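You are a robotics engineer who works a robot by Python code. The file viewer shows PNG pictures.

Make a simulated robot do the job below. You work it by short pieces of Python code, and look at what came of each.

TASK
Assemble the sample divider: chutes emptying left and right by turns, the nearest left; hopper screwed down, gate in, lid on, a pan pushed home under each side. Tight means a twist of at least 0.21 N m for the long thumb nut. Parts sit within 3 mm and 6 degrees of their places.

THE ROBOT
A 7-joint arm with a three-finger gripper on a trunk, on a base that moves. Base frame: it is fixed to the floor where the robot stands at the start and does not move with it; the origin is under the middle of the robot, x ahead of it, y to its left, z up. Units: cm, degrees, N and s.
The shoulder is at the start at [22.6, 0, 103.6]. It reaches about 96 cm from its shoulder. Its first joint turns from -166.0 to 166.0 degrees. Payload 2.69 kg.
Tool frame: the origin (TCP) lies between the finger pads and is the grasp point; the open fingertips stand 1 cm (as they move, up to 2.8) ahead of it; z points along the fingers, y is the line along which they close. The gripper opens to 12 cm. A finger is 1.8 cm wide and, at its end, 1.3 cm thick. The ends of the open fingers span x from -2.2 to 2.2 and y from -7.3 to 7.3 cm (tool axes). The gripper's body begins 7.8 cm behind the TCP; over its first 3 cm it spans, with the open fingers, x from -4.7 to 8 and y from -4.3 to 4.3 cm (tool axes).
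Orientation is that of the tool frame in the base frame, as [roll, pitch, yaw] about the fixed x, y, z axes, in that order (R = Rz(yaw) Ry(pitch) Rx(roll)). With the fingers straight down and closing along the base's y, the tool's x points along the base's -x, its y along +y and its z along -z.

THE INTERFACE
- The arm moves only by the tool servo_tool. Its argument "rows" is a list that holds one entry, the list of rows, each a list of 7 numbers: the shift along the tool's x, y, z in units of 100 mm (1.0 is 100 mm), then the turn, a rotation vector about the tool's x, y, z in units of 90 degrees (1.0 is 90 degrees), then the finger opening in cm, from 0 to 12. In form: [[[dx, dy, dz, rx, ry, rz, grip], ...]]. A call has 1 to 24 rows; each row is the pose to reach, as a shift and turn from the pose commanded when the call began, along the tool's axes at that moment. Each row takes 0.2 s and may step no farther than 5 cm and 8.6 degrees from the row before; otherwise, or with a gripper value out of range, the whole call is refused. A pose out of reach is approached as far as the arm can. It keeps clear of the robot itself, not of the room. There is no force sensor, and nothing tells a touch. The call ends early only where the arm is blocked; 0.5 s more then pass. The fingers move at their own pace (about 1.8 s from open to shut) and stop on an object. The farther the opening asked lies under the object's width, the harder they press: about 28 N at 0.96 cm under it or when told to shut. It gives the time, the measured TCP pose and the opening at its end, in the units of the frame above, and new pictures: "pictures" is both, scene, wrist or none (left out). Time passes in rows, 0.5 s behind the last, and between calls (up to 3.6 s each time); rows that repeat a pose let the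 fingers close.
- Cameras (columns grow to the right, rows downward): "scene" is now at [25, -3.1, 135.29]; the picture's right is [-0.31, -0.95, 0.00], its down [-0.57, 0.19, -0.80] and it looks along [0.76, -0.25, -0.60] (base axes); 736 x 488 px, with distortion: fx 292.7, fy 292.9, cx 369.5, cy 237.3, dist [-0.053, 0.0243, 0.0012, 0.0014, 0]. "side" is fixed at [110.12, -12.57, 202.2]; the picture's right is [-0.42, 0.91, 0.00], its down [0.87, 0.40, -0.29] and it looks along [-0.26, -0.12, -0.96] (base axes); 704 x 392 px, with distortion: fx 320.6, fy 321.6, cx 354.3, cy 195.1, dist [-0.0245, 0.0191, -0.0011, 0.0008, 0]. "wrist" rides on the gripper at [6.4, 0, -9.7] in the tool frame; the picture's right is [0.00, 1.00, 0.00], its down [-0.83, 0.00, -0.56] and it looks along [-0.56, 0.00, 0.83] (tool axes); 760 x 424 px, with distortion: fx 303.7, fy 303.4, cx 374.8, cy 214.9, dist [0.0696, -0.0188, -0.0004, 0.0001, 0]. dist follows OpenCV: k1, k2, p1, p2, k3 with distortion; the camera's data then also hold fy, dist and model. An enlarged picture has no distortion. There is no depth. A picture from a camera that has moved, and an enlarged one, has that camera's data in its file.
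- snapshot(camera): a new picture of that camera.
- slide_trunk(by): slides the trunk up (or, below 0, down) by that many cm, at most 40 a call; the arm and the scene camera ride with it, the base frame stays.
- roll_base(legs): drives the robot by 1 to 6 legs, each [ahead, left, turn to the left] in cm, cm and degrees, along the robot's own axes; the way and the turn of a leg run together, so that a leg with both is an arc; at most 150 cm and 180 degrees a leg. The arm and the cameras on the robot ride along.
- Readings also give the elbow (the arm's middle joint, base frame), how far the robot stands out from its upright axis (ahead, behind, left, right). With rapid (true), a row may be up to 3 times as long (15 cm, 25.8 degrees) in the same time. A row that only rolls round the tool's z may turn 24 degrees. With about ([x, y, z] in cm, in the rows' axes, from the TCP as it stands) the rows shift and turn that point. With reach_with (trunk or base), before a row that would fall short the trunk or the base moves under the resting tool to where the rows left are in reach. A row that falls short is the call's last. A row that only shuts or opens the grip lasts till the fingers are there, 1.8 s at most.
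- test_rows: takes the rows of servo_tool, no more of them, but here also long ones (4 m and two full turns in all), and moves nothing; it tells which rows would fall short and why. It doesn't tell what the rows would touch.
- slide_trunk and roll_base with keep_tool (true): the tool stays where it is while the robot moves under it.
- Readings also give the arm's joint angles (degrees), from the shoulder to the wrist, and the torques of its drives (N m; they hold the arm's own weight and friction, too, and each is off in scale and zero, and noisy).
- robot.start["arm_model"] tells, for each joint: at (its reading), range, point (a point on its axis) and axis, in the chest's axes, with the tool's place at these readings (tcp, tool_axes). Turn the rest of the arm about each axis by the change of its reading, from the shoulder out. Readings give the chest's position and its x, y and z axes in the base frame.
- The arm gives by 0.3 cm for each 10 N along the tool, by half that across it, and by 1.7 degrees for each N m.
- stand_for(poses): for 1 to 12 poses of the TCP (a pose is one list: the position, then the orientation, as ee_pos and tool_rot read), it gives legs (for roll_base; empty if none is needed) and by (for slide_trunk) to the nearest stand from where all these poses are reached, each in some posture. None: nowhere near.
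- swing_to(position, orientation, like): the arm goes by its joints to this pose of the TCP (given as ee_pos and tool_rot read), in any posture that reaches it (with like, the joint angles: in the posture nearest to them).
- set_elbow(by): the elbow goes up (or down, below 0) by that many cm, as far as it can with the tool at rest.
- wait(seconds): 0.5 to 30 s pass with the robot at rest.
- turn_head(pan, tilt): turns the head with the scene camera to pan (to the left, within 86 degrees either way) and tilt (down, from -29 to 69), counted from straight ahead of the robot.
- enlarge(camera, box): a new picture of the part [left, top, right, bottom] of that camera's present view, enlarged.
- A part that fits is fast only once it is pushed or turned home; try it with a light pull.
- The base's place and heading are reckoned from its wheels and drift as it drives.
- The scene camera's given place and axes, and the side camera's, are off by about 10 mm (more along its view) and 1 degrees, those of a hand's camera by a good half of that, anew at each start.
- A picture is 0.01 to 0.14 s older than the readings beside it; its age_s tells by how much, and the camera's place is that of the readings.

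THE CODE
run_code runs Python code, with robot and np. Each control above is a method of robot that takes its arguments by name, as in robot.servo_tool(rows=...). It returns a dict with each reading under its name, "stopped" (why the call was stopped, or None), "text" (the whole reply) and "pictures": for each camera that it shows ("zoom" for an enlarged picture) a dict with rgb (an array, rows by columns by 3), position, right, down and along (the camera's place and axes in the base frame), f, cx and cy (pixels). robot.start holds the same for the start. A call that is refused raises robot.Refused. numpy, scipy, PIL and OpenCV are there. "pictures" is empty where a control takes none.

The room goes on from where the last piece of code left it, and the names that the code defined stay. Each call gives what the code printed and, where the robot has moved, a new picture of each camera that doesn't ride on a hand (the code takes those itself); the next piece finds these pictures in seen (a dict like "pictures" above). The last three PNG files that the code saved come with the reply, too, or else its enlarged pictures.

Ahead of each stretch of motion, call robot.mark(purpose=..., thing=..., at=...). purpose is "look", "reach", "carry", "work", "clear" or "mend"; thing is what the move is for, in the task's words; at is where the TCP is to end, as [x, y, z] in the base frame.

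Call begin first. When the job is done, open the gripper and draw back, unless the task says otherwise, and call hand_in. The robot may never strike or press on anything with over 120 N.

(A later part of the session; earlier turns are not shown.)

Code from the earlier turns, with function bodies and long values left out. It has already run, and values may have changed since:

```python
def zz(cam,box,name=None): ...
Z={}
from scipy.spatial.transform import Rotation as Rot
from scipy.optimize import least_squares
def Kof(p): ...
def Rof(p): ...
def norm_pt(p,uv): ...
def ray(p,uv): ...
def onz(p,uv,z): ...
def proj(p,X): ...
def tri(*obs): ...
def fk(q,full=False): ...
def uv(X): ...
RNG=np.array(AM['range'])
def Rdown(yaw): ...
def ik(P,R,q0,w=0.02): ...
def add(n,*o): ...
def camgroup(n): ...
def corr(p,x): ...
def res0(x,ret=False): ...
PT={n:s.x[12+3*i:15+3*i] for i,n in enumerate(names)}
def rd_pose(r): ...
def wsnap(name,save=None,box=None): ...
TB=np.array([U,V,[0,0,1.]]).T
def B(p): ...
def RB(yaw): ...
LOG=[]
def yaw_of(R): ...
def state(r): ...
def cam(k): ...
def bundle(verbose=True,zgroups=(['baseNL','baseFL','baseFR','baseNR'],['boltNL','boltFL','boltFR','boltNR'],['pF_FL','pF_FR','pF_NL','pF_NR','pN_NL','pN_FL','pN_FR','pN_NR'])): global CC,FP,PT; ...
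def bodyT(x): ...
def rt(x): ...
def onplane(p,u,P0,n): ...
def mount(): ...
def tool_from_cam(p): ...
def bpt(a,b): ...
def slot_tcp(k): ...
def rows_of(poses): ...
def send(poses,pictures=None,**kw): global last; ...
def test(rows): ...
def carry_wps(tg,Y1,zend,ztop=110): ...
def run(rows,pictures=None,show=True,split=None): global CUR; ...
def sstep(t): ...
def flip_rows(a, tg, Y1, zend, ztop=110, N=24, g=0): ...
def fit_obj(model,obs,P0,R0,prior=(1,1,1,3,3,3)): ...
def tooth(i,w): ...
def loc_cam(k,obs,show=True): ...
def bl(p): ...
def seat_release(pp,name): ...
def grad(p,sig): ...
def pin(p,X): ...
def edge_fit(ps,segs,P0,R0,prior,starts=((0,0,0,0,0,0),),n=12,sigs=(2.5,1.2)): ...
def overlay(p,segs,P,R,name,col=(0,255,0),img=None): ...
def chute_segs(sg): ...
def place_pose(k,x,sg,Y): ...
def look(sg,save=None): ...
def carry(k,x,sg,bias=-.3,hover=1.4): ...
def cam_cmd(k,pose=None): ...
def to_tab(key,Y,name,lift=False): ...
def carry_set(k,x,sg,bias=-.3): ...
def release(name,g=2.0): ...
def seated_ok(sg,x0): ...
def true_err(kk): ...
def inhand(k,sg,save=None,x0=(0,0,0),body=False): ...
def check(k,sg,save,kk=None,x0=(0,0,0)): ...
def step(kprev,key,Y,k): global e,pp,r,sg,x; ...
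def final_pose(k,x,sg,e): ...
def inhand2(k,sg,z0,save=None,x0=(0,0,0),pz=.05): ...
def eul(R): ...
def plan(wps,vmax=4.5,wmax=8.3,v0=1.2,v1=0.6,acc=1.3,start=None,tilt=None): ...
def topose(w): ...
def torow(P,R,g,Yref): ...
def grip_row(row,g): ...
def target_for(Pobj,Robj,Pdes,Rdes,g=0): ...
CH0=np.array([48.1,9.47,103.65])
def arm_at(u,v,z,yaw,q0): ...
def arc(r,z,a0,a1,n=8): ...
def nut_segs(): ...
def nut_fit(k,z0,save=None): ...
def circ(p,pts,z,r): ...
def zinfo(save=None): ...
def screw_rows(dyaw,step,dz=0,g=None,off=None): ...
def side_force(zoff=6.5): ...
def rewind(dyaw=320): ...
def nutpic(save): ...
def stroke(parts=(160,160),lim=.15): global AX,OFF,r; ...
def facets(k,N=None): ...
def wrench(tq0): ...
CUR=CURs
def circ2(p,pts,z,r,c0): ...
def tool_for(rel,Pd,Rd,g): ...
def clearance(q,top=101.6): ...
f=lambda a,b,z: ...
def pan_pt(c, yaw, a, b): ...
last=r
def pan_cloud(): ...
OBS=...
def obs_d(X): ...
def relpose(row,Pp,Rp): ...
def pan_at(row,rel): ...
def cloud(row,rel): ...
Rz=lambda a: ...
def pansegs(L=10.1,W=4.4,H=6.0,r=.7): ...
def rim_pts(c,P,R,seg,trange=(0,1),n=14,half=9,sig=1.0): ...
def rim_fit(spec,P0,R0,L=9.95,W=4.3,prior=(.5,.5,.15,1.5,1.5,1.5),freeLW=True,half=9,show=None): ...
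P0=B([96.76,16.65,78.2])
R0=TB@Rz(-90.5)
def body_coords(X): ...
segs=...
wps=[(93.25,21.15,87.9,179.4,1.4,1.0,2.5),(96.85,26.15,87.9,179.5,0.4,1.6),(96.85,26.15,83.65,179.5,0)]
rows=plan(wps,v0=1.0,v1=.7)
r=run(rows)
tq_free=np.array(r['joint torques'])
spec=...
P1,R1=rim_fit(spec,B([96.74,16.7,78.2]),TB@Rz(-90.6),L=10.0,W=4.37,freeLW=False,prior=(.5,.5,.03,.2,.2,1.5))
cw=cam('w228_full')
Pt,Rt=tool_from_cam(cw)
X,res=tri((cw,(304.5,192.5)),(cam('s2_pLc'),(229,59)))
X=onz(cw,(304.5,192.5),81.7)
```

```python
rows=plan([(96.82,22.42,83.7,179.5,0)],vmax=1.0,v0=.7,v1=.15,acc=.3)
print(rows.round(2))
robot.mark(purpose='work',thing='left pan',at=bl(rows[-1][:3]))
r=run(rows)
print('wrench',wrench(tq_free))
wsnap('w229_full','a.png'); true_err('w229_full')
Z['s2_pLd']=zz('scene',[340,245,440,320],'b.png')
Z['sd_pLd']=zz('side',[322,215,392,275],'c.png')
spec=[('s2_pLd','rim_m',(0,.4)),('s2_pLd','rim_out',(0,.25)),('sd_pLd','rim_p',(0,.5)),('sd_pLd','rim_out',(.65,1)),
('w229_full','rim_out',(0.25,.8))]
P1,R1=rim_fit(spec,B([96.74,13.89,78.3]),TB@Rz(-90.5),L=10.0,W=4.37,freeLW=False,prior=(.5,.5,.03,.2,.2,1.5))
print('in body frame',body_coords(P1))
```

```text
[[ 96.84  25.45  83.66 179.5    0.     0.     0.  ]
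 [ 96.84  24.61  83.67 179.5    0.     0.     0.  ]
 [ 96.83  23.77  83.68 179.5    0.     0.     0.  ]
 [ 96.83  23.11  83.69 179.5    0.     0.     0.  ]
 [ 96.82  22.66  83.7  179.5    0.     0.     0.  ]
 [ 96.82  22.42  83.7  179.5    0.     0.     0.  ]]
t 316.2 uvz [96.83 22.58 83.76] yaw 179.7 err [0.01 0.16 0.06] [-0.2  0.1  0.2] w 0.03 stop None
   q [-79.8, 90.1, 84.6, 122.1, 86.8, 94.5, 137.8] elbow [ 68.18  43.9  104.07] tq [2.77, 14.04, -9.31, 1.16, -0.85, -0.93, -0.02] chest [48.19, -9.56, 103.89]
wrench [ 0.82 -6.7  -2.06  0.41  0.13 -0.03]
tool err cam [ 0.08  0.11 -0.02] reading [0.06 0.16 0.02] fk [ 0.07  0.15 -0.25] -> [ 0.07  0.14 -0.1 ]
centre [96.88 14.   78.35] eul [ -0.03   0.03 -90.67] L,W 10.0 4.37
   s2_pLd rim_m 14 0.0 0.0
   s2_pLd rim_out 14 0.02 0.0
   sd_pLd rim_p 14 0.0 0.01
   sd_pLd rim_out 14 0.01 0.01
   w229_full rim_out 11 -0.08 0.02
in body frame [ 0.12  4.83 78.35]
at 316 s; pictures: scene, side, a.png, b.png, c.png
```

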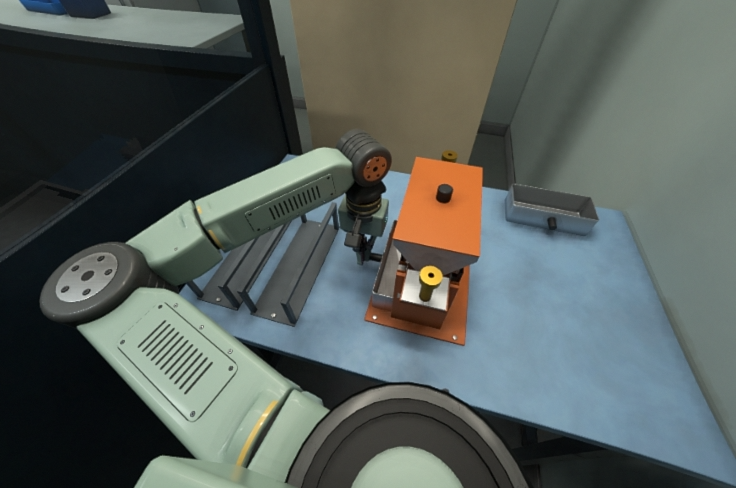

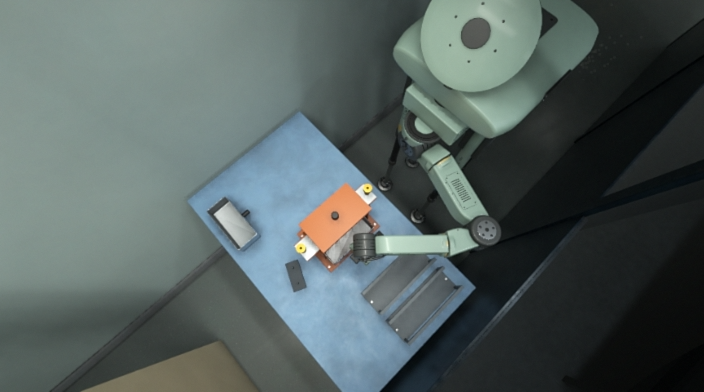

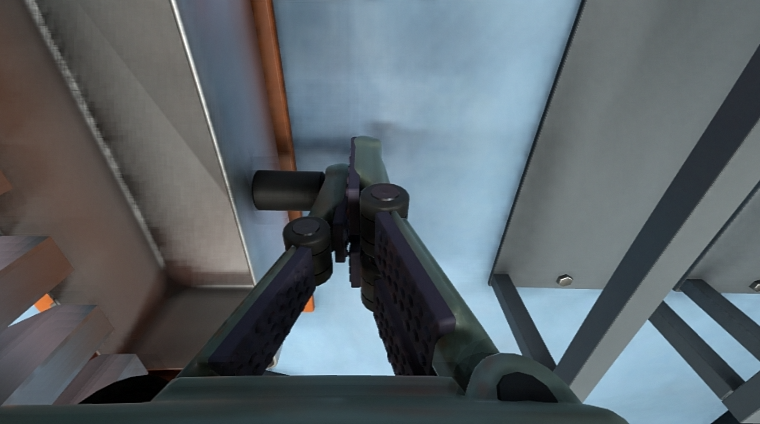

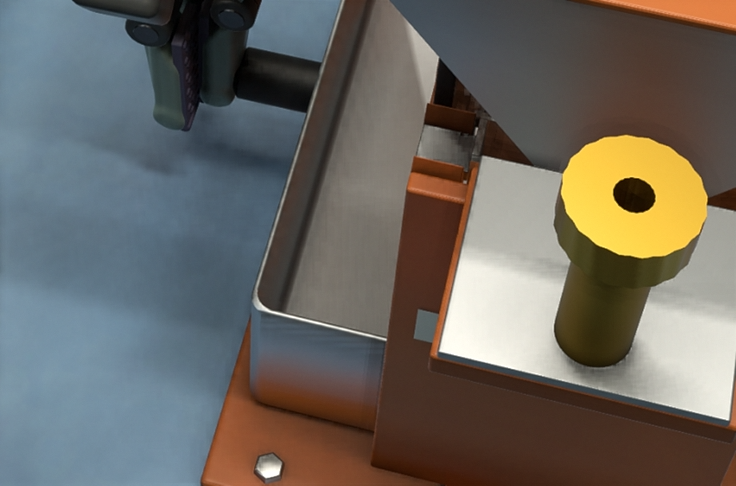

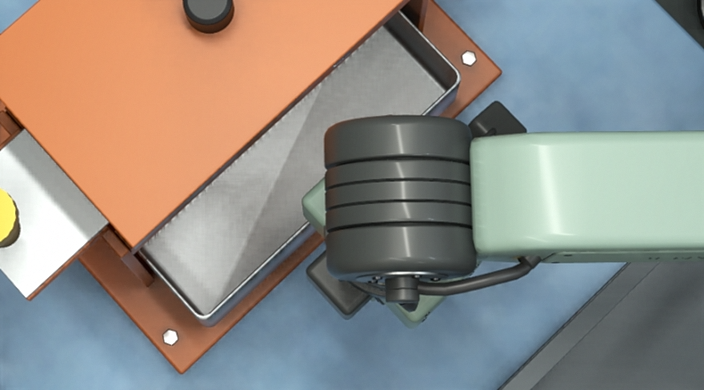

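```python
r=run(np.array([[96.8,22.27,83.7,179.5,0,0,0]]))
print('wrench',wrench(tq_free))
wsnap('w230_full'); true_err('w230_full')
Z['s2_pLe']=zz('scene',[340,245,440,320])
Z['sd_pLe']=zz('side',[322,215,392,275])
spec=[('s2_pLe','rim_m',(0,.4)),('s2_pLe','rim_out',(0,.25)),('sd_pLe','rim_p',(0,.5)),('sd_pLe','rim_m',(0,.45)),('sd_pLe','rim_out',(.65,1)),
('w230_full','rim_out',(0.25,.8))]
P1,R1=rim_fit(spec,B([96.84,13.95,78.3]),TB@Rz(-90.5),L=10.0,W=4.37,freeLW=False,prior=(.5,.5,.03,.2,.2,1.5))
print('in body frame',body_coords(P1))
Z['sd_g1']=zz('side',[324,244,354,272],'a.png')
Z['sd_g2']=zz('side',[354,210,384,238],'b.png')
Z['s2_g3']=zz('scene',[362,285,412,325],'c.png')
```

```text
t 316.5 uvz [96.83 22.57 83.76] yaw 179.7 err [0.03 0.3  0.06] [-0.1  0.1  0.2] w 0.03 stop None
   q [-79.8, 90.1, 84.6, 122.2, 86.9, 94.5, 137.7] elbow [ 68.05  44.1  104.4 ] tq [3.84, 13.62, -10.22, 1.81, -1.45, -1.19, 0.01] chest [48.2, -9.56, 103.89]
wrench [ 0.48 -9.26  0.39  0.43  0.25 -0.06]
tool err cam [ 0.17  0.28 -0.03] reading [0.08 0.3  0.02] fk [ 0.08  0.28 -0.25] -> [ 0.11  0.29 -0.1 ]
centre [96.87 14.   78.34] eul [ -0.03   0.03 -90.58] L,W 10.0 4.37
   s2_pLe rim_m 14 0.0 0.0
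   s2_pLe rim_out 14 0.02 0.0
   sd_pLe rim_p 14 0.02 0.01
   sd_pLe rim_m 14 -0.02 0.02
   sd_pLe rim_out 14 0.01 0.01
   w230_full rim_out 11 -0.05 0.01
in body frame [ 0.11  4.83 78.34]
at 317 s; pictures: scene, side, a.png, b.png, c.png
```

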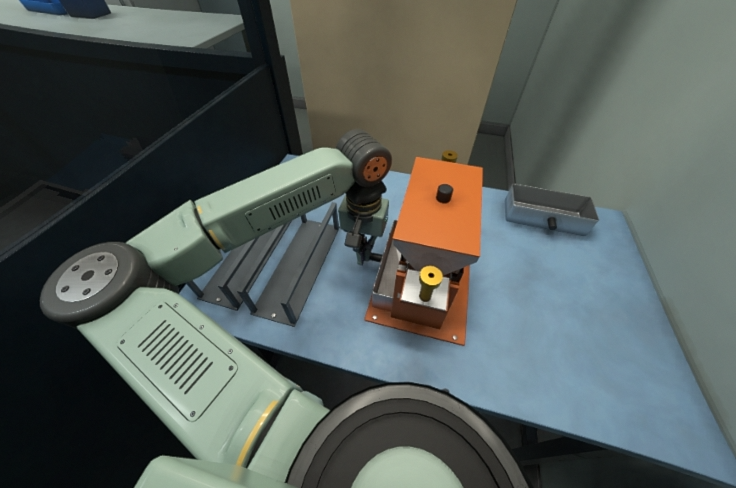

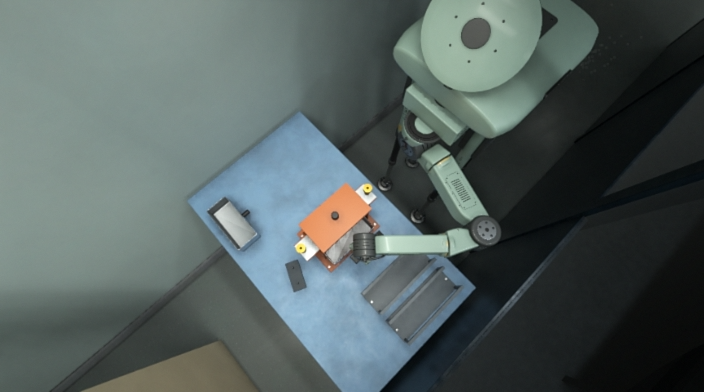

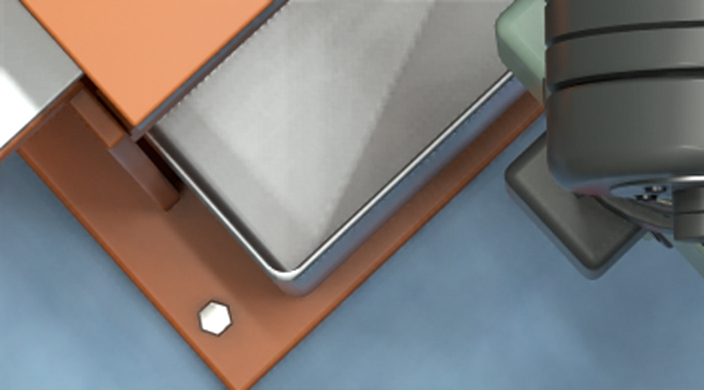

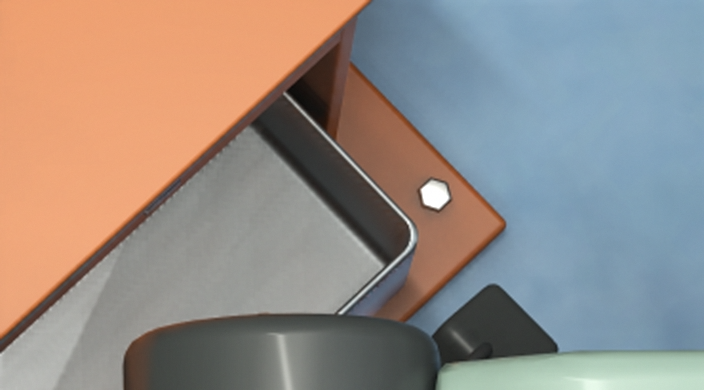

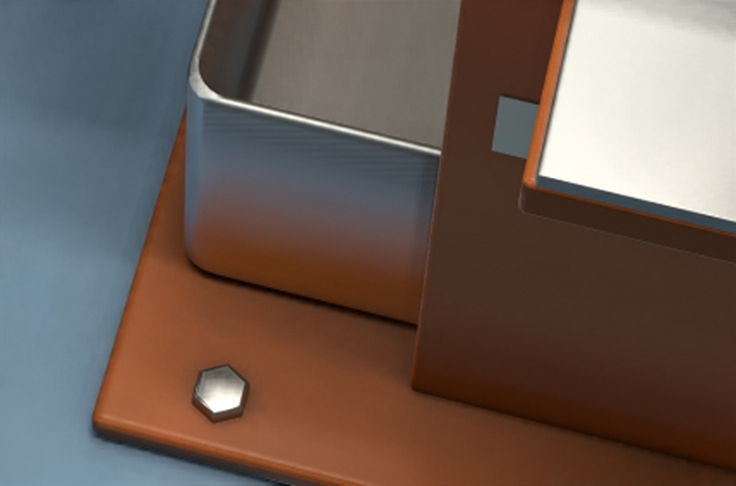

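```python
b1=onz(cam('sd_g1'),(214.5,318),78.65); b2=onz(cam('sd_g2'),(434.5,195),78.65); b3=onz(cam('s2_g3'),(220,390),78.65)
print('bolts',body_coords(b1),body_coords(b2),body_coords(b3))
print('plate corners',body_coords(onz(cam('sd_g2'),(507,223),78.2)),body_coords(onz(cam('s2_g3'),(93,424),78.2)), body_coords(onz(cam('sd_g1'),(238,391),78.2)))
print('rim far',[body_coords(onz(cam('sd_g1'),p,84.25)) for p in [(160,146),(255,252)]])
print('rim near',[body_coords(onz(cam('sd_g2'),p,84.25)) for p in [(300,108),(390,203)]], [body_coords(onz(cam('s2_g3'),p,84.25)) for p in [(250,108),(430,151)]])
print('pan bottom near',[body_coords(onz(cam('s2_g3'),p,78.4)) for p in [(250,286),(410,323)]], 'wall outer corner',body_coords(onz(cam('s2_g3'),(413,388),78.2)))
print([ (k,np.round(v,2).tolist()) for k,v in list(PT.items())[:40]])
```

```text
bolts [12.05  8.02 78.65] [-11.92   8.06  78.65] [-12.02   8.02  78.65]
plate corners [-12.93   9.97  78.2 ] [-12.94   9.94  78.2 ] [12.88  9.85 78.2 ]
rim far [array([10.09,  4.37, 84.25]), array([10.09,  8.08, 84.25])]
rim near [array([-9.93,  4.48, 84.25]), array([-9.9 ,  7.99, 84.25])] [array([-9.89,  8.17, 84.25]), array([-9.88,  5.28, 84.25])]
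pan bottom near [array([-9.95,  8.02, 78.4 ]), array([-9.9 ,  5.26, 78.4 ])] wall outer corner [-10.93   4.96  78.2 ]
[('studF', [106.35, -33.88, 96.56]), ('studN', [79.59, -22.61, 96.62]), ('boltNL', [85.04, -16.2, 78.56]), ('boltFL', [107.15, -25.49, 78.59]), ('pF_FL', [108.85, -31.14, 94.79]), ('pF_FR', [106.27, -37.58, 94.82]), ('pF_NL', [103.98, -29.08, 94.79]), ('pF_NR', [101.23, -35.55, 94.8]), ('pN_NL', [79.66, -18.87, 94.78]), ('pN_FL', [84.55, -20.9, 94.77]), ('pN_FR', [81.96, -27.37, 94.77]), ('baseNL', [84.94, -14.06, 78.2]), ('baseFL', [108.8, -24.02, 78.18]), ('baseFR', [101.06, -42.4, 78.21]), ('c11_FL', [92.49, 6.2, 87.96]), ('c11_NL', [91.14, 6.79, 87.97]), ('c11_NR', [88.35, 0.13, 87.99]), ('c11_FR', [89.68, -0.39, 88.01]), ('t11', [88.74, -1.16, 90.01]), ('t12', [92.5, -2.84, 90.14]), ('t13', [96.35, -4.45, 90.13]), ('t14', [100.25, -6.07, 90.11]), ('t15', [104.09, -7.69, 90.14]), ('t16', [108.0, -9.34, 90.14]), ('t21', [93.66, 10.79, 90.08]), ('t22', [97.49, 9.13, 90.06]), ('t23', [101.29, 7.54, 90.05]), ('t24', [105.19, 5.9, 90.25]), ('t25', [109.14, 4.26, 90.09]), ('t26', [113.0, 2.62, 90.14]), ('c16_FL', [111.87, -1.91, 87.93]), ('c16_NL', [110.48, -1.33, 87.98]), ('c16_NR', [107.7, -7.96, 87.92]), ('c16_FR', [109.07, -8.56, 87.91]), ('c26_NL', [115.51, 10.65, 87.98]), ('c26_NR', [112.81, 3.94, 87.86]), ('c21_NL', [96.2, 18.73, 88.03]), ('c21_NR', [93.37, 12.14, 88.07]), ('gateK', [96.25, -11.93, 82.85]), ('gateNL', [88.06, -6.61, 78.16])]
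at 317 s; pictures: none, as the robot has not moved
```

```python
def ik_el(w,zel,q0):
    P=np.array(w[:3])-CH0; R=Rdown(w[3])
    def f(q):
        p,r,pts,ax=fk(q,True); return np.r_[p-P,30*Rot.from_matrix(r@R.T).as_rotvec(),.3*(pts[3][2]+CH0[2]-zel),.001*(q-q0)]
    return least_squares(f,np.clip(q0,RNG[:,0]+.5,RNG[:,1]-.5),bounds=(RNG[:,0],RNG[:,1])).x
print(RNG.T)
cR=np.array([124.56,-19.82]); yR=-.5
def sim(rows,q,every=2):
    for i,w in enumerate(rows):
        q,e,pts=arm_at(*w[:4],q)
        if i%every==0 or i==len(rows)-1: print(w[:4].round(1),'el',pts[3].round(0),'wr',pts[5].round(0),q.round(0),clearance(q,101.9),round(e,2))
    return q
q0=np.array(last['joint angles'])
s=np.r_[97,25,83.7,179.5,0,0,0]
for off in (3.5,):
  gR=pan_pt(cR,yR,-4.36,off); print(gR)
  for zel in (124,):
    q=ik_el(s,zel,q0); print(q.round(0))
    r1=plan([(104,25,93,195,1,4),(121,21,93,225,2.5,7),(gR[0],gR[1]+4,90,269.5,3,3),(gR[0],gR[1],83.4,269.5,2)],start=s)
    q=sim(r1,q)
    r2=plan([(gR[0]-.5,gR[1],87,271,0,2),(104,-11,87,345,0,5),(96.6-off,-7,84.6,359.5,0,1),(96.6-off,-2.6,83.8,359.5,0)],start=r1[-1])
    print(); q=sim(r2,q)
```

```text
[[-164.  -66. -147.    2. -164. -115. -172.]
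 [ 164.  124.  147.  147.  164.  115.  172.]]
[120.23 -16.28]
[-79. 124. 106. 120.  65.  62. 150.]
[ 98.   25.   85.1 181.8] el [ 68.  38. 123.] wr [ 98.  25. 109.] [-78. 124. 104. 118.  64.  64. 149.] {'fore': 8.0, 'upper': 17.4, 'elbow': 28.9, 'wrist': 4.5} 0.0
[102.3  25.   90.6 191.2] el [ 70.  38. 123.] wr [102.  25. 114.] [-74. 124.  99. 108.  59.  72. 143.] {'fore': 11.9, 'upper': 17.2, 'elbow': 27.6, 'wrist': 4.5} 0.0
[110.1  23.6  93.  205.8] el [ 76.  35. 122.] wr [110.  24. 117.] [-61. 122. 104.  91.  57.  78. 131.] {'fore': 13.3, 'upper': 15.9, 'elbow': 22.4, 'wrist': 4.0} 0.0
[118.1  20.8  92.9 221. ] el [ 83.  30. 120.] wr [118.  21. 116.] [-45. 118. 110.  72.  57.  82. 119.] {'fore': 14.1, 'upper': 13.2, 'elbow': 15.7, 'wrist': 6.9} 0.0
[120.8  13.2  92.3 235.4] el [ 87.  25. 119.] wr [121.  13. 116.] [-35. 117. 113.  67.  56.  82. 100.] {'fore': 12.3, 'upper': 11.2, 'elbow': 12.2, 'wrist': 3.8} 0.0
[120.6   4.7  91.5 246.9] el [ 89.  21. 119.] wr [121.   5. 115.] [-26. 118. 115.  68.  55.  80.  81.] {'fore': 11.5, 'upper': 10.0, 'elbow': 10.6, 'wrist': 3.6} 0.0
[120.4  -3.9  90.8 258.3] el [ 90.  16. 119.] wr [120.  -4. 114.] [-17. 117. 117.  65.  54.  80.  64.] {'fore': 10.1, 'upper': 8.4, 'elbow': 8.7, 'wrist': 8.8} 0.0
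[120.2 -12.3  89.2 268.8] el [ 92.  10. 117.] wr [120. -12. 113.] [ -6. 114. 120.  58.  53.  80.  49.] {'fore': 8.8, 'upper': 6.7, 'elbow': 5.6, 'wrist': 14.9} 0.0
[120.2 -15.7  84.4 269.5] el [ 93.   7. 114.] wr [120. -16. 108.] [ -1. 109. 122.  55.  55.  77.  46.] {'fore': 6.1, 'upper': 5.0, 'elbow': 2.6, 'wrist': 17.6} 0.0
[120.2 -16.3  83.4 269.5] el [ 93.   7. 113.] wr [120. -16. 107.] [ -0. 108. 122.  54.  55.  77.  46.] {'fore': 5.6, 'upper': 4.6, 'elbow': 2.0, 'wrist': 18.1} 0.0

[120.  -16.3  85.2 270.3] el [ 93.   7. 114.] wr [120. -16. 109.] [ -0. 110. 122.  55.  55.  78.  45.] {'fore': 6.6, 'upper': 5.2, 'elbow': 3.1, 'wrist': 18.0} 0.0
[117.1 -15.4  87.  283.4] el [ 91.   9. 118.] wr [117. -15. 111.] [ -5. 116. 122.  65.  52.  75.  28.] {'fore': 9.2, 'upper': 7.2, 'elbow': 6.6, 'wrist': 15.7} 0.0
[113.6 -14.2  87.  300. ] el [ 90.  11. 121.] wr [114. -14. 111.] [ -8. 121. 124.  77.  49.  70.   9.] {'fore': 10.7, 'upper': 9.2, 'elbow': 10.1, 'wrist': 13.2} 0.0
[110.  -13.   87.  316.6] el [ 89.  14. 122.] wr [110. -13. 111.] [-14. 124. 120.  87.  51.  67. -13.] {'fore': 10.7, 'upper': 10.2, 'elbow': 12.2, 'wrist': 11.1} 0.0
[106.3 -11.8  86.9 333.2] el [ 88.  17. 123.] wr [106. -12. 110.] [-20. 124. 113.  97.  56.  67. -36.] {'fore': 10.3, 'upper': 10.7, 'elbow': 13.3, 'wrist': 9.6} 0.0
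[100.4  -9.7  86.2 349.7] el [ 86.  21. 123.] wr [100. -10. 110.] [-28. 124. 106. 111.  61.  66. -60.] {'fore': 8.8, 'upper': 11.7, 'elbow': 14.3, 'wrist': 7.5} 0.0
[ 93.1  -6.3  84.5 359.5] el [ 84.  25. 123.] wr [ 93.  -6. 108.] [-38. 124. 101. 127.  66.  63. -79.] {'fore': 6.0, 'upper': 12.9, 'elbow': 16.1, 'wrist': 4.2} 0.0
[ 93.1  -2.6  83.8 359.5] el [ 82.  28. 123.] wr [ 93.  -3. 107.] [-44. 124. 101. 129.  68.  62. -76.] {'fore': 3.7, 'upper': 13.8, 'elbow': 17.6, 'wrist': 0.5} 0.0
at 317 s; pictures: none, as the robot has not moved
```

```python
def swivel(q):
    pts=fk(q,True)[2]; S,E,W=pts[1],pts[3],pts[5]; n=(W-S)/np.linalg.norm(W-S); e=(E-S)-n*(n@(E-S)); up=np.array([0,0,1.])-n*n[2]; up/=np.linalg.norm(up); lf=np.cross(up,n)
    return np.degrees(np.arctan2(e@up,e@lf))
for i,l in enumerate(LOG):
    if i>len(LOG)-75 and (i%2==0):
        q=l[2]['joint angles']; print(i,l[2]['time_s'],uv(l[0]).round(0),np.round(q[:4]),uv(l[2]['elbow']).round(0),round(swivel(q)))
```

```text
52 157.4 [ 81. -30.  89.] [  3. 106.  87. 111.] [ 92.   4. 114.] 12
54 161.2 [ 81. -30.  87.] [  3. 104.  89. 112.] [ 93.   4. 112.] 11
56 166.6 [ 86.   9. 101.] [-72. 104.  55. 134.] [ 72.  41. 115.] 1
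58 169.1 [ 86.   9. 106.] [-70. 108.  50. 128.] [ 72.  40. 117.] 1
60 175.8 [119.   8.  90.] [-36. 107.  98.  75.] [ 88.  27. 114.] 17
62 180.8 [111.   9. 106.] [-46. 120.  83.  82.] [ 82.  30. 122.] 16
64 183.0 [111.   9. 103.] [-46. 117.  84.  84.] [ 83.  30. 120.] 15
66 185.4 [111.   9. 102.] [-45. 109.  76.  86.] [ 84.  31. 116.] 3
68 192.2 [111.   9. 102.] [-47. 117.  84.  86.] [ 83.  30. 120.] 15
70 200.0 [111.   9. 102.] [-47. 115.  83.  86.] [ 83.  31. 119.] 14
72 203.7 [111.   9. 102.] [-45. 106.  74.  86.] [ 85.  31. 115.] 0
74 210.1 [111.   9. 102.] [-45. 107.  75.  86.] [ 85.  31. 115.] 1
76 216.4 [111.   9. 102.] [-47. 119.  87.  86.] [ 82.  30. 121.] 18
78 219.2 [111.   9. 102.] [-46. 108.  76.  86.] [ 85.  31. 116.] 2
80 222.0 [111.   9. 102.] [-45. 104.  72.  87.] [ 85.  32. 114.] -3
82 226.0 [111.   9. 102.] [-46. 111.  80.  86.] [ 84.  31. 117.] 8
84 227.1 [111.   9. 102.] [-46. 110.  79.  87.] [ 84.  31. 117.] 7
86 232.1 [121.  14.  90.] [-37. 106.  99.  67.] [ 88.  28. 113.] 17
88 238.7 [ 82.   9. 106.] [-78. 112.  47. 132.] [ 67.  41. 120.] 7
90 240.8 [ 82.   9. 103.] [-78. 110.  50. 137.] [ 67.  41. 118.] 8
92 248.5 [ 82.   9. 102.] [-82. 114.  51. 137.] [ 65.  41. 120.] 13
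94 256.1 [ 82.   9. 102.] [-82. 113.  51. 137.] [ 66.  41. 119.] 12
96 264.1 [ 82.   9. 102.] [-82. 114.  52. 138.] [ 65.  41. 120.] 14
98 271.8 [ 82.   9. 102.] [-82. 114.  52. 138.] [ 65.  41. 120.] 13
100 274.2 [ 82.   9. 102.] [-74. 105.  50. 138.] [ 70.  41. 115.] 1
102 275.5 [ 82.   9. 102.] [-75. 105.  50. 138.] [ 70.  42. 115.] 2
104 280.3 [94. 26. 84.] [-88.  94.  86. 126.] [ 63.  45. 106.] 2
106 285.2 [ 97.   9. 101.] [-66. 113.  70. 117.] [ 75.  38. 119.] 11
108 288.8 [ 98. -14.  89.] [-26. 105.  87. 110.] [ 91.  21. 113.] 11
110 295.4 [ 97.   9. 106.] [-60. 109.  61. 110.] [ 77.  37. 117.] 0
112 297.2 [ 97.   9. 104.] [-62. 110.  63. 112.] [ 76.  38. 117.] 4
114 301.4 [114.  38.  88.] [-63.  96.  85.  72.] [ 77.  40. 108.] 0
116 304.6 [123.  34.  88.] [-42.  96.  88.  41.] [ 87.  30. 108.] 0
118 307.7 [121.  33.  89.] [-48.  97.  87.  54.] [ 85.  34. 108.] 0
120 312.7 [93. 21. 84.] [-83.  90.  84. 129.] [ 66.  45. 104.] -3
122 314.8 [97. 26. 84.] [-83.  90.  85. 120.] [ 66.  45. 104.] -3
124 316.5 [97. 22. 84.] [-80.  90.  85. 122.] [ 68.  44. 104.] -3
at 317 s; pictures: none, as the robot has not moved
```

```python
for i,l in enumerate(LOG):
    if 44<=i<=62 or 104<=i<=114:
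        q=l[2]['joint angles']; print(i,l[2]['time_s'],uv(l[0]).round(0),np.round(q),uv(l[2]['elbow']).round(0),round(swivel(q)))
print([ (i,round(swivel(l[2]['joint angles']))) for i,l in enumerate(LOG)])
```

```text
44 131.8 [87. 46. 91.] [-109.  106.   85.  109.   72.   89.   -1.] [ 51.  43. 114.] 11
45 136.4 [87.  4. 99.] [-65. 111.  62. 133.  56.  94. -74.] [ 75.  38. 118.] 11
46 137.8 [87.  4. 98.] [-65. 110.  64. 135.  58.  93. -74.] [ 75.  38. 117.] 11
47 142.3 [82. 46. 91.] [-114.   99.   79.  114.   77.   96.   -1.] [ 47.  43. 110.] 2
48 143.8 [ 82.  46. 104.] [-113.  108.   68.  105.   66.  106.    1.] [ 48.  42. 116.] 2
49 149.2 [ 89.  14. 107.] [-76. 110.  53. 122.  52. 107. 122.] [ 69.  41. 118.] 1
50 151.6 [89. 14. 99.] [-78. 103.  62. 131.  61. 101. 121.] [ 69.  43. 113.] 1
51 153.1 [89. 14. 97.] [-78. 102.  64. 132.  63. 100. 121.] [ 69.  43. 113.] 1
52 157.4 [ 81. -30.  89.] [  3. 106.  87. 111.  74.  86. -24.] [ 92.   4. 114.] 12
53 160.0 [ 81. -30.  84.] [  4. 102.  92. 113.  80.  83. -25.] [ 93.   4. 111.] 11
54 161.2 [ 81. -30.  87.] [  3. 104.  89. 112.  77.  85. -24.] [ 93.   4. 112.] 11
55 165.2 [ 86.   9. 104.] [-71. 106.  52. 131.  54. 104.  20.] [ 72.  41. 116.] 1
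56 166.6 [ 86.   9. 101.] [-72. 104.  55. 134.  57. 102.  19.] [ 72.  41. 115.] 1
57 167.7 [ 86.   9. 101.] [-72. 104.  55. 135.  57. 102.  19.] [ 72.  41. 114.] 1
58 169.1 [ 86.   9. 106.] [-70. 108.  50. 128.  51. 106.  20.] [ 72.  40. 117.] 1
59 174.3 [119.   8. 103.] [ -33.  116.   92.   64.   66.  100. -122.] [ 87.  24. 120.] 16
60 175.8 [119.   8.  90.] [ -36.  107.   98.   75.   71.   87. -127.] [ 88.  27. 114.] 17
61 177.9 [119.   8.  86.] [ -36.  104.  100.   76.   73.   84. -128.] [ 89.  27. 112.] 17
62 180.8 [111.   9. 106.] [ -46.  120.   83.   82.   61.  100. -158.] [ 82.  30. 122.] 16
104 280.3 [94. 26. 84.] [-88.  94.  86. 126.  85.  90.  54.] [ 63.  45. 106.] 2
105 283.3 [ 97.   9. 108.] [-65. 118.  64. 109.  54. 101.  35.] [ 74.  36. 122.] 11
106 285.2 [ 97.   9. 101.] [-66. 113.  70. 117.  60.  95.  33.] [ 75.  38. 119.] 11
107 286.0 [ 97.   9. 101.] [-66. 113.  70. 117.  60.  95.  33.] [ 75.  38. 119.] 11
108 288.8 [ 98. -14.  89.] [-26. 105.  87. 110.  75.  88.  13.] [ 91.  21. 113.] 11
109 292.0 [ 98. -14.  82.] [-25. 107.  99. 112.  77.  76.  13.] [ 91.  21. 114.] 19
110 295.4 [ 97.   9. 106.] [-60. 109.  61. 110.  60. 109.  30.] [ 77.  37. 117.] 0
111 296.8 [ 97.   9. 105.] [-62. 110.  63. 113.  60. 105.  32.] [ 76.  38. 118.] 4
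112 297.2 [ 97.   9. 104.] [-62. 110.  63. 112.  60. 105.  32.] [ 76.  38. 117.] 4
113 298.1 [ 97.   9. 105.] [-62. 110.  63. 113.  60. 105.  31.] [ 76.  37. 118.] 4
114 301.4 [114.  38.  88.] [-63.  96.  85.  72.  86.  96.  75.] [ 77.  40. 108.] 0
[(0, 3), (1, 6), (2, 6), (3, 6), (4, 0), (5, 2), (6, 2), (7, 0), (8, 9), (9, 9), (10, 1), (11, 1), (12, 11), (13, 11), (14, 12), (15, 3), (16, 11), (17, 11), (18, 4), (19, 4), (20, 0), (21, 4), (22, 4), (23, 2), (24, 7), (25, 7), (26, 1), (27, 1), (28, 11), (29, 11), (30, 11), (31, 1), (32, 11), (33, 11), (34, 4), (35, 4), (36, 0), (37, 1), (38, 1), (39, 1), (40, 9), (41, 10), (42, 9), (43, 11), (44, 11), (45, 11), (46, 11), (47, 2), (48, 2), (49, 1), (50, 1), (51, 1), (52, 12), (53, 11), (54, 11), (55, 1), (56, 1), (57, 1), (58, 1), (59, 16), (60, 17), (61, 17), (62, 16), (63, 15), (64, 15), (65, 15), (66, 3), (67, 1), (68, 15), (69, 1), (70, 14), (71, 2), (72, 0), (73, 14), (74, 1), (75, 0), (76, 18), (77, 3), (78, 2), (79, -1), (80, -3), (81, -3), (82, 8), (83, 7), (84, 7), (85, 7), (86, 17), (87, 17), (88, 7), (89, 8), (90, 8), (91, -4), (92, 13), (93, -3), (94, 12), (95, -3), (96, 14), (97, -6), (98, 13), (99, 3), (100, 1), (101, 2), (102, 2), (103, 2), (104, 2), (105, 11), (106, 11), (107, 11), (108, 11), (109, 19), (110, 0), (111, 4), (112, 4), (113, 4), (114, 0), (115, 0), (116, 0), (117, 0), (118, 0), (119, -3), (120, -3), (121, -3), (122, -3), (123, -3), (124, -3)]
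at 317 s; pictures: none, as the robot has not moved
```

```python
def ik_sw(w,sw,q0):
    P=np.array(w[:3])-CH0; R=Rdown(w[3])
    def f(q):
        p,r=fk(q); return np.r_[p-P,30*Rot.from_matrix(r@R.T).as_rotvec(),.1*(swivel(q)-sw),.0005*(q-q0)]
    return least_squares(f,np.clip(q0,RNG[:,0]+.5,RNG[:,1]-.5),bounds=(RNG[:,0],RNG[:,1])).x
def tab(ws,sws=(0,12,25,45)):
    q=np.array([-30,100,88,70,85,90,60.])
    for w in ws:
        out=[]
        for sw in sws:
            qq=ik_sw(w,sw,q); c=clearance(qq,101.9); out.append('%d: el%s f%.1f u%.1f e%.1f'%(round(swivel(qq)),(fk(qq,True)[2][3]+CH0).round(0),c['fore'],c['upper'],c['elbow']))
            if sw==sws[0]: q=qq
        print(np.round(w[:4]),' | '.join(out))
tab([(120.2,-16.3,z,269.5) for z in (104,100,96,92,88,83.4)],(0,12,30,55))
print()
tab([(115,-15,94,290),(110,-13,94,310),(105,-11,94,330),(100,-9,92,350),(93.1,-7,90,359.5),(93.1,-7,84.9,359.5),(93.1,-2.6,83.8,359.5),(96.6,-7.7,83.7,359.5),(96.6,-4,83.7,359.5)],(0,12,25))
```

```text
[120. -16. 104. 270.] 0: el[ 91.   2. 116.] f7.6 u4.9 e6.0 | 12: el[ 91.   2. 117.] f9.4 u6.0 e7.2 | 30: el[ 90.   2. 118.] f12.3 u7.5 e9.0 | 55: el[ 89.   0. 120.] f15.9 u9.3 e11.0
[120. -16. 100. 270.] 0: el[ 93.   5. 114.] f5.1 u3.6 e2.9 | 12: el[ 92.   5. 115.] f7.6 u5.1 e4.7 | 30: el[ 91.   4. 118.] f11.2 u7.1 e7.5 | 55: el[ 89.   2. 121.] f15.7 u9.4 e11.1
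[120. -16.  96. 270.] 0: el[ 93.   6. 112.] f3.0 u2.3 e0.5 | 12: el[ 93.   6. 114.] f5.9 u4.1 e2.7 | 30: el[ 92.   6. 117.] f9.9 u6.5 e6.0 | 55: el[ 90.   3. 120.] f14.7 u9.1 e10.3
[120. -16.  92. 270.] 0: el[ 94.   8. 110.] f1.0 u0.4 e-1.7 | 12: el[ 93.   8. 112.] f4.1 u3.1 e0.8 | 30: el[ 92.   7. 115.] f8.3 u5.7 e4.5 | 55: el[ 90.   4. 119.] f13.3 u8.6 e9.1
[120. -16.  88. 270.] 0: el[ 94.   8. 108.] f-1.1 u-1.2 e-3.7 | 12: el[ 94.   8. 110.] f2.2 u1.9 e-1.1 | 30: el[ 93.   7. 114.] f6.5 u4.8 e2.8 | 55: el[ 91.   4. 118.] f11.6 u7.9 e7.7
[120. -16.  83. 270.] 0: el[ 94.   9. 105.] f-3.5 u-2.4 e-5.7 | 12: el[ 94.   9. 108.] f-0.2 u-0.0 e-3.3 | 30: el[ 93.   7. 112.] f4.1 u3.7 e0.7 | 55: el[ 92.   4. 116.] f9.1 u6.8 e5.8

[115 -15  94 290] 0: el[ 93.  13. 111.] f3.0 u1.7 e-0.1 | 12: el[ 93.  13. 114.] f6.6 u4.8 e3.3 | 25: el[ 91.  12. 118.] f10.1 u7.1 e6.9
[110 -13  94 310] 0: el[ 93.  18. 111.] f3.9 u2.6 e1.6 | 12: el[ 91.  18. 115.] f7.6 u6.2 e5.8 | 25: el[ 90.  17. 119.] f10.9 u8.7 e10.1
[105 -11  94 330] 0: el[ 91.  22. 111.] f4.5 u4.4 e3.4 | 12: el[ 90.  22. 116.] f8.1 u7.9 e7.6 | 25: el[ 88.  21. 121.] f11.6 u10.3 e12.0
[100  -9  92 350] 0: el[ 90.  25. 110.] f3.7 u6.2 e5.1 | 12: el[ 89.  25. 115.] f7.3 u9.2 e9.1 | 25: el[ 86.  24. 121.] f10.8 u11.3 e13.4
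[ 93.  -7.  90. 360.] 0: el[ 88.  29. 109.] f4.2 u8.3 e7.4 | 12: el[ 87.  29. 115.] f7.2 u10.5 e11.0 | 25: el[ 84.  27. 121.] f9.8 u12.5 e15.1
[ 93.  -7.  85. 360.] 0: el[ 89.  29. 106.] f0.5 u7.9 e6.7 | 12: el[ 88.  29. 112.] f3.2 u9.8 e9.4 | 25: el[ 86.  27. 119.] f5.6 u11.6 e13.0
[ 93.  -3.  84. 360.] 0: el[ 86.  33. 105.] f0.7 u10.6 e10.4 | 12: el[ 85.  32. 112.] f2.2 u11.6 e12.3 | 25: el[ 84.  30. 119.] f3.3 u12.9 e15.2
[ 97.  -8.  84. 360.] 0: el[ 89.  28. 105.] f-1.3 u6.9 e5.4 | 12: el[ 89.  27. 112.] f1.5 u8.9 e7.9 | 25: el[ 87.  26. 118.] f4.4 u10.7 e11.5
[ 97.  -4.  84. 360.] 0: el[ 87.  31. 105.] f-1.0 u9.5 e8.5 | 12: el[ 86.  30. 112.] f1.1 u10.6 e10.5 | 25: el[ 85.  29. 118.] f3.3 u12.0 e13.4
at 317 s; pictures: none, as the robot has not moved
```

```python
gR=pan_pt(cR,yR,-4.36,3.5)
wps=[(97.2,24.6,84.6,179.5,0,1.2,2.0),(104,24.6,101,200,1,5),(113,13,107.5,228,2,6),(gR[0],gR[1]+7,106.5,262,3,4),(gR[0],gR[1],102,269.5,3)]
rows=plan(wps,v0=.8,v1=1.0)
def hand_cloud(w):
    P,R,g_=topose(w); pts=[]
    for x in (-2.2,2.2):
        for y in (-g_/2-1.5,g_/2+1.5):
            for z in (2.8,0,-4): pts.append((x,y,z))
    for x in (-5.2,0,4,8.2):
        for y in (-4.3,0,4.3):
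            for z in (-7.8,-11,-14): pts.append((x,y,z))
    for a in np.linspace(0,6.28,12):
        for z in (-16,-20): pts.append((4.2*np.cos(a),4.2*np.sin(a),z))
    return (P+np.array(pts)@R.T)@TB
OBS['knob']=([95.5,7.9,100],[98,10.4,104]); OBS['nutF']=([109.7,7.6,94],[112.7,10.7,100.8]); OBS['nutN']=([80.7,7.6,94],[83.7,10.7,100.8])
q=np.array(last['joint angles'])
for w in rows:
    q=ik_sw(w,-3,q); d=obs_d(hand_cloud(w)); print(w[:5].round(1),min(d.values()),min(d,key=d.get),clearance(q,101.9))
print(test(rows))
```

```text
[ 97.   23.5  84.2 179.5   0. ] 3.9 hop {'fore': 6.3, 'upper': 17.1, 'elbow': 27.1, 'wrist': 3.0}
[ 97.8  24.6  86.  181.3   0.1] 4.8 hop {'fore': 8.3, 'upper': 17.1, 'elbow': 27.0, 'wrist': 4.1}
[ 99.2  24.6  89.4 185.5   0.3] 4.3 hop {'fore': 10.6, 'upper': 16.9, 'elbow': 26.1, 'wrist': 4.1}
[100.8  24.6  93.3 190.4   0.5] 3.6 hop {'fore': 13.8, 'upper': 16.6, 'elbow': 25.0, 'wrist': 4.6}
[102.5  24.6  97.2 195.4   0.8] 4.3 hop {'fore': 17.2, 'upper': 16.3, 'elbow': 23.9, 'wrist': 6.4}
[104.5  23.5 100.8 201.7   1. ] 5.5 hop {'fore': 19.8, 'upper': 15.8, 'elbow': 22.1, 'wrist': 8.0}
[106.9  20.9 103.1 209.    1.3] 2.6 hop {'fore': 20.4, 'upper': 14.9, 'elbow': 19.7, 'wrist': 8.7}
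[109.3  17.8 104.8 216.4   1.6] 1.5 hop {'fore': 19.3, 'upper': 13.7, 'elbow': 17.1, 'wrist': 9.6}
[111.6  14.5 106.3 223.8   1.8] 1.8 hop {'fore': 18.4, 'upper': 12.5, 'elbow': 14.7, 'wrist': 11.3}
[113.5  10.8 107.1 230.9   2.1] 3.5 nutF {'fore': 17.0, 'upper': 11.1, 'elbow': 12.4, 'wrist': 12.7}
[115.    6.9 107.2 237.4   2.3] 3.8 nutF {'fore': 15.2, 'upper': 9.7, 'elbow': 10.4, 'wrist': 12.9}
[116.3   2.8 107.  243.5   2.5] 4.4 nutF {'fore': 13.2, 'upper': 8.2, 'elbow': 8.6, 'wrist': 13.6}
[117.6  -1.2 106.9 249.7   2.6] 7.3 nutF {'fore': 11.3, 'upper': 6.8, 'elbow': 7.3, 'wrist': 14.8}
[118.9  -5.3 106.7 255.9   2.8] 9.8 body {'fore': 9.5, 'upper': 5.7, 'elbow': 5.8, 'wrist': 16.5}
[119.9  -9.3 106.  261.6   3. ] 12.8 body {'fore': 7.7, 'upper': 5.0, 'elbow': 5.0, 'wrist': 18.4}
[120.2 -12.7 104.3 265.7   3. ] 15.5 body {'fore': 6.7, 'upper': 4.5, 'elbow': 4.3, 'wrist': 19.6}
[120.2 -15.  102.8 268.1   3. ] 17.4 body {'fore': 6.0, 'upper': 4.1, 'elbow': 4.0, 'wrist': 20.3}
[120.2 -16.3 102.  269.5   3. ] 18.3 hop {'fore': 5.7, 'upper': 3.9, 'elbow': 4.0, 'wrist': 20.9}
every row is in reach
at 317 s; pictures: scene, side
```

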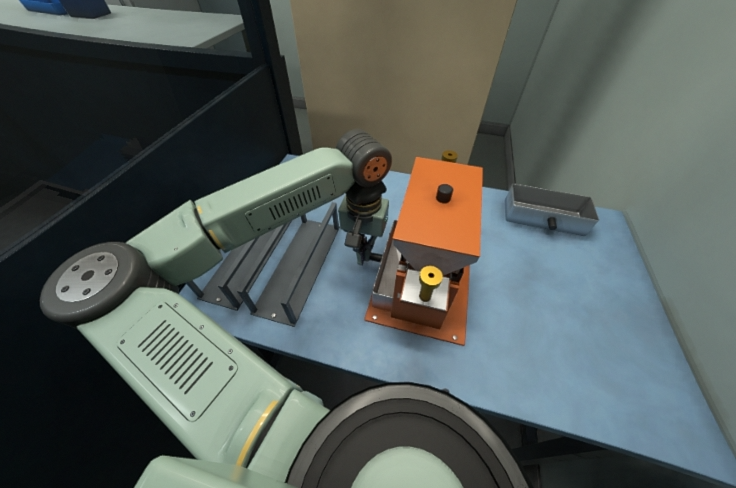

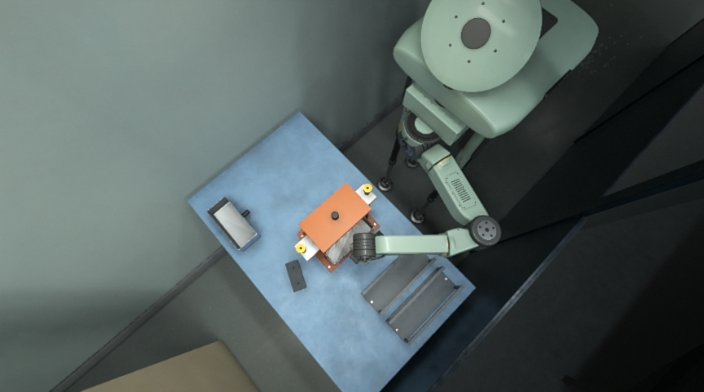

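```python
wps=[(97.2,24.8,84.6,179.5,0,1.2,2.0),(106,25,103,198,1,5),(115.5,12.5,107.5,228,2,6),(gR[0],gR[1]+7,106.5,262,3,4),(gR[0],gR[1],102,269.5,3)]
rows=plan(wps,v0=.8,v1=1.0)
print(len(rows),[min(obs_d(hand_cloud(w)).values()) for w in rows])
assert min(min(obs_d(hand_cloud(w)).values()) for w in rows)>2.5
robot.mark(purpose='reach',thing='right pan',at=bl([gR[0],gR[1],83.4]))
r=run(rows)
print(clearance(r['joint angles'],101.9),swivel(r['joint angles']))
Z['s2_pLf']=zz('scene',[340,215,440,320],'a.png')
Z['sd_pLf']=zz('side',[322,205,392,275],'b.png')
wsnap('w231_full','c.png')
```

```text
18 [3.9, 5.1, 4.7, 4.2, 4.7, 6.9, 4.5, 2.5, 2.9, 3.7, 3.7, 4.9, 7.1, 9.5, 12.6, 15.3, 17.3, 18.3]
Traceback (most recent call last):
  File "code153", line 4, in <module>
    assert min(min(obs_d(hand_cloud(w)).values()) for w in rows)>2.5
           ^^^^^^^^^^^^^^^^^^^^^^^^^^^^^^^^^^^^^^^^^^^^^^^^^^^^^^^^^
AssertionError
at 317 s; pictures: none, as the robot has not moved
```

```python
wps=[(97.2,24.8,84.6,179.5,0,1.2,2.0),(106.5,25.3,103.5,198,1,5),(116,12.5,107.8,228,2,6),(gR[0],gR[1]+7,106.5,262,3,4),(gR[0],gR[1],102,269.5,3)]
rows=plan(wps,v0=.8,v1=1.0)
cl=[min(obs_d(hand_cloud(w)).values()) for w in rows]; print(len(rows),cl)
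assert min(cl)>2.5
robot.mark(purpose='reach',thing='right pan',at=bl([gR[0],gR[1],83.4]))
r=run(rows)
print(clearance(r['joint angles'],101.9),swivel(r['joint angles']))
Z['s2_pLf']=zz('scene',[340,215,440,320],'a.png')
Z['sd_pLf']=zz('side',[322,205,392,275],'b.png')
wsnap('w231_full','c.png')
```

```text
18 [4.0, 5.2, 4.8, 4.4, 5.0, 7.2, 5.0, 2.9, 3.4, 4.2, 4.0, 5.2, 7.1, 9.5, 12.5, 15.3, 17.3, 18.3]
t 320.6 uvz [120.3  -16.2  102.12] yaw -90.3 err [0.07 0.08 0.12] [0.  0.1 0.2] w 2.94 stop None
   q [3.7, 110.9, 96.1, 35.8, 72.7, 103.5, 49.9] elbow [ 91.65   3.72 116.26] tq [-0.23, 26.16, -5.76, -2.78, -0.16, -0.06, 0.01] chest [48.18, -9.6, 103.86]
{'fore': 8.5, 'upper': 5.5, 'elbow': 5.8, 'wrist': 20.8} 12.361527109873887
at 321 s; pictures: scene, side, a.png, b.png, c.png
```

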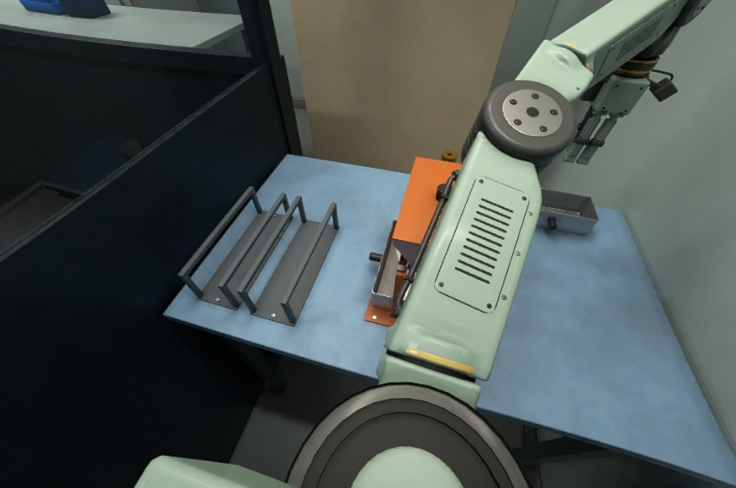

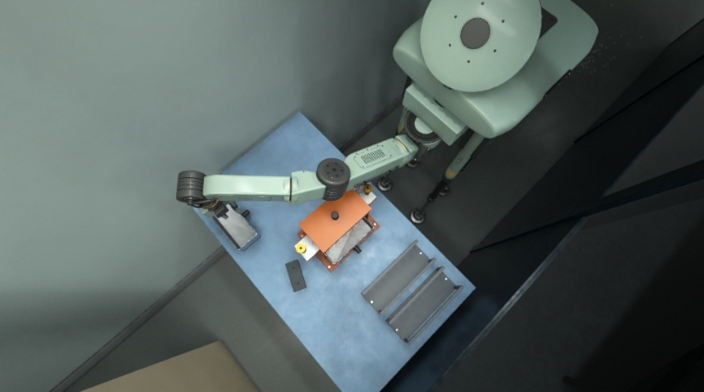

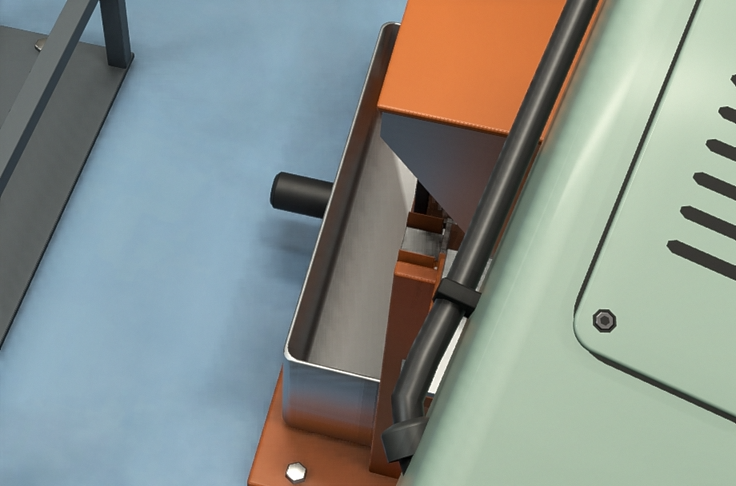

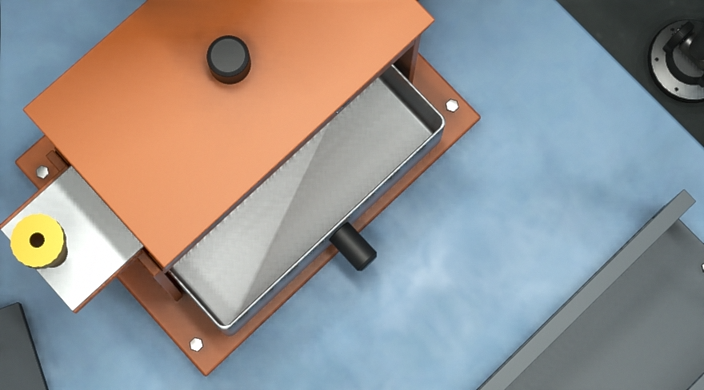

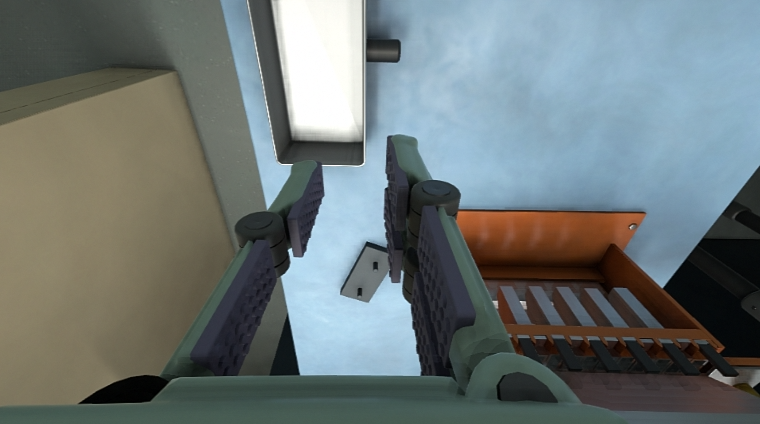

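```python
r=robot.set_elbow(by=4.5); last=r; state(r); print(r['text'][:200]); print(clearance(r['joint angles'],101.9),swivel(r['joint angles']))
if swivel(r['joint angles'])>35:
    rows=plan([(gR[0],gR[1],93.5,269.5,3)],v0=1.2,v1=1.5)
    r=run(rows); print(clearance(r['joint angles'],101.9),swivel(r['joint angles']))
wsnap('w232_full','a.png'); true_err('w232_full')
```

```text
t 322.2 uvz [120.22 -16.33 102.41] yaw -90.3 err [-0.01 -0.05  0.41] [-0.1  0.   0.2] w 2.94 stop None
   q [10.8, 122.5, 141.2, 35.4, 31.9, 93.3, 58.3] elbow [ 89.24   1.07 120.83] tq [-0.33, 25.12, -3.33, -7.87, 0.02, -0.01, -0.05] chest [48.07, -9.44, 103.55]
time_s: 322.2
ee_pos: [105.03, -60.73, 102.41]
tool_rot: [180.0, -0.1, -112.6]
width: 2.94
joint angles: [10.8, 122.5, 141.2, 35.4, 31.9, 93.3, 58.3]
joint torques: [-0.33, 25.12, -3.33, -7.87, 0.02, 
{'fore': 16.1, 'upper': 9.5, 'elbow': 11.3, 'wrist': 20.8} 56.15916903794312
t 323.4 uvz [120.1  -16.33  93.56] yaw -90.3 err [-0.13 -0.05  0.06] [0.  0.  0.2] w 2.94 stop None
   q [2.1, 116.2, 124.0, 48.9, 48.3, 85.0, 49.4] elbow [ 91.39   5.46 118.05] tq [-0.11, 25.78, -5.34, -6.17, -0.16, -0.05, 0.03] chest [48.12, -9.56, 103.77]
{'fore': 11.2, 'upper': 7.3, 'elbow': 7.1, 'wrist': 18.3} 40.65808552633829
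tool err cam [ 0.13 -0.05  0.09] reading [-0.08 -0.05  0.02] fk [-0.01 -0.08 -0.16] -> [ 0.01 -0.06 -0.03]
at 323 s; pictures: scene, side, a.png
```

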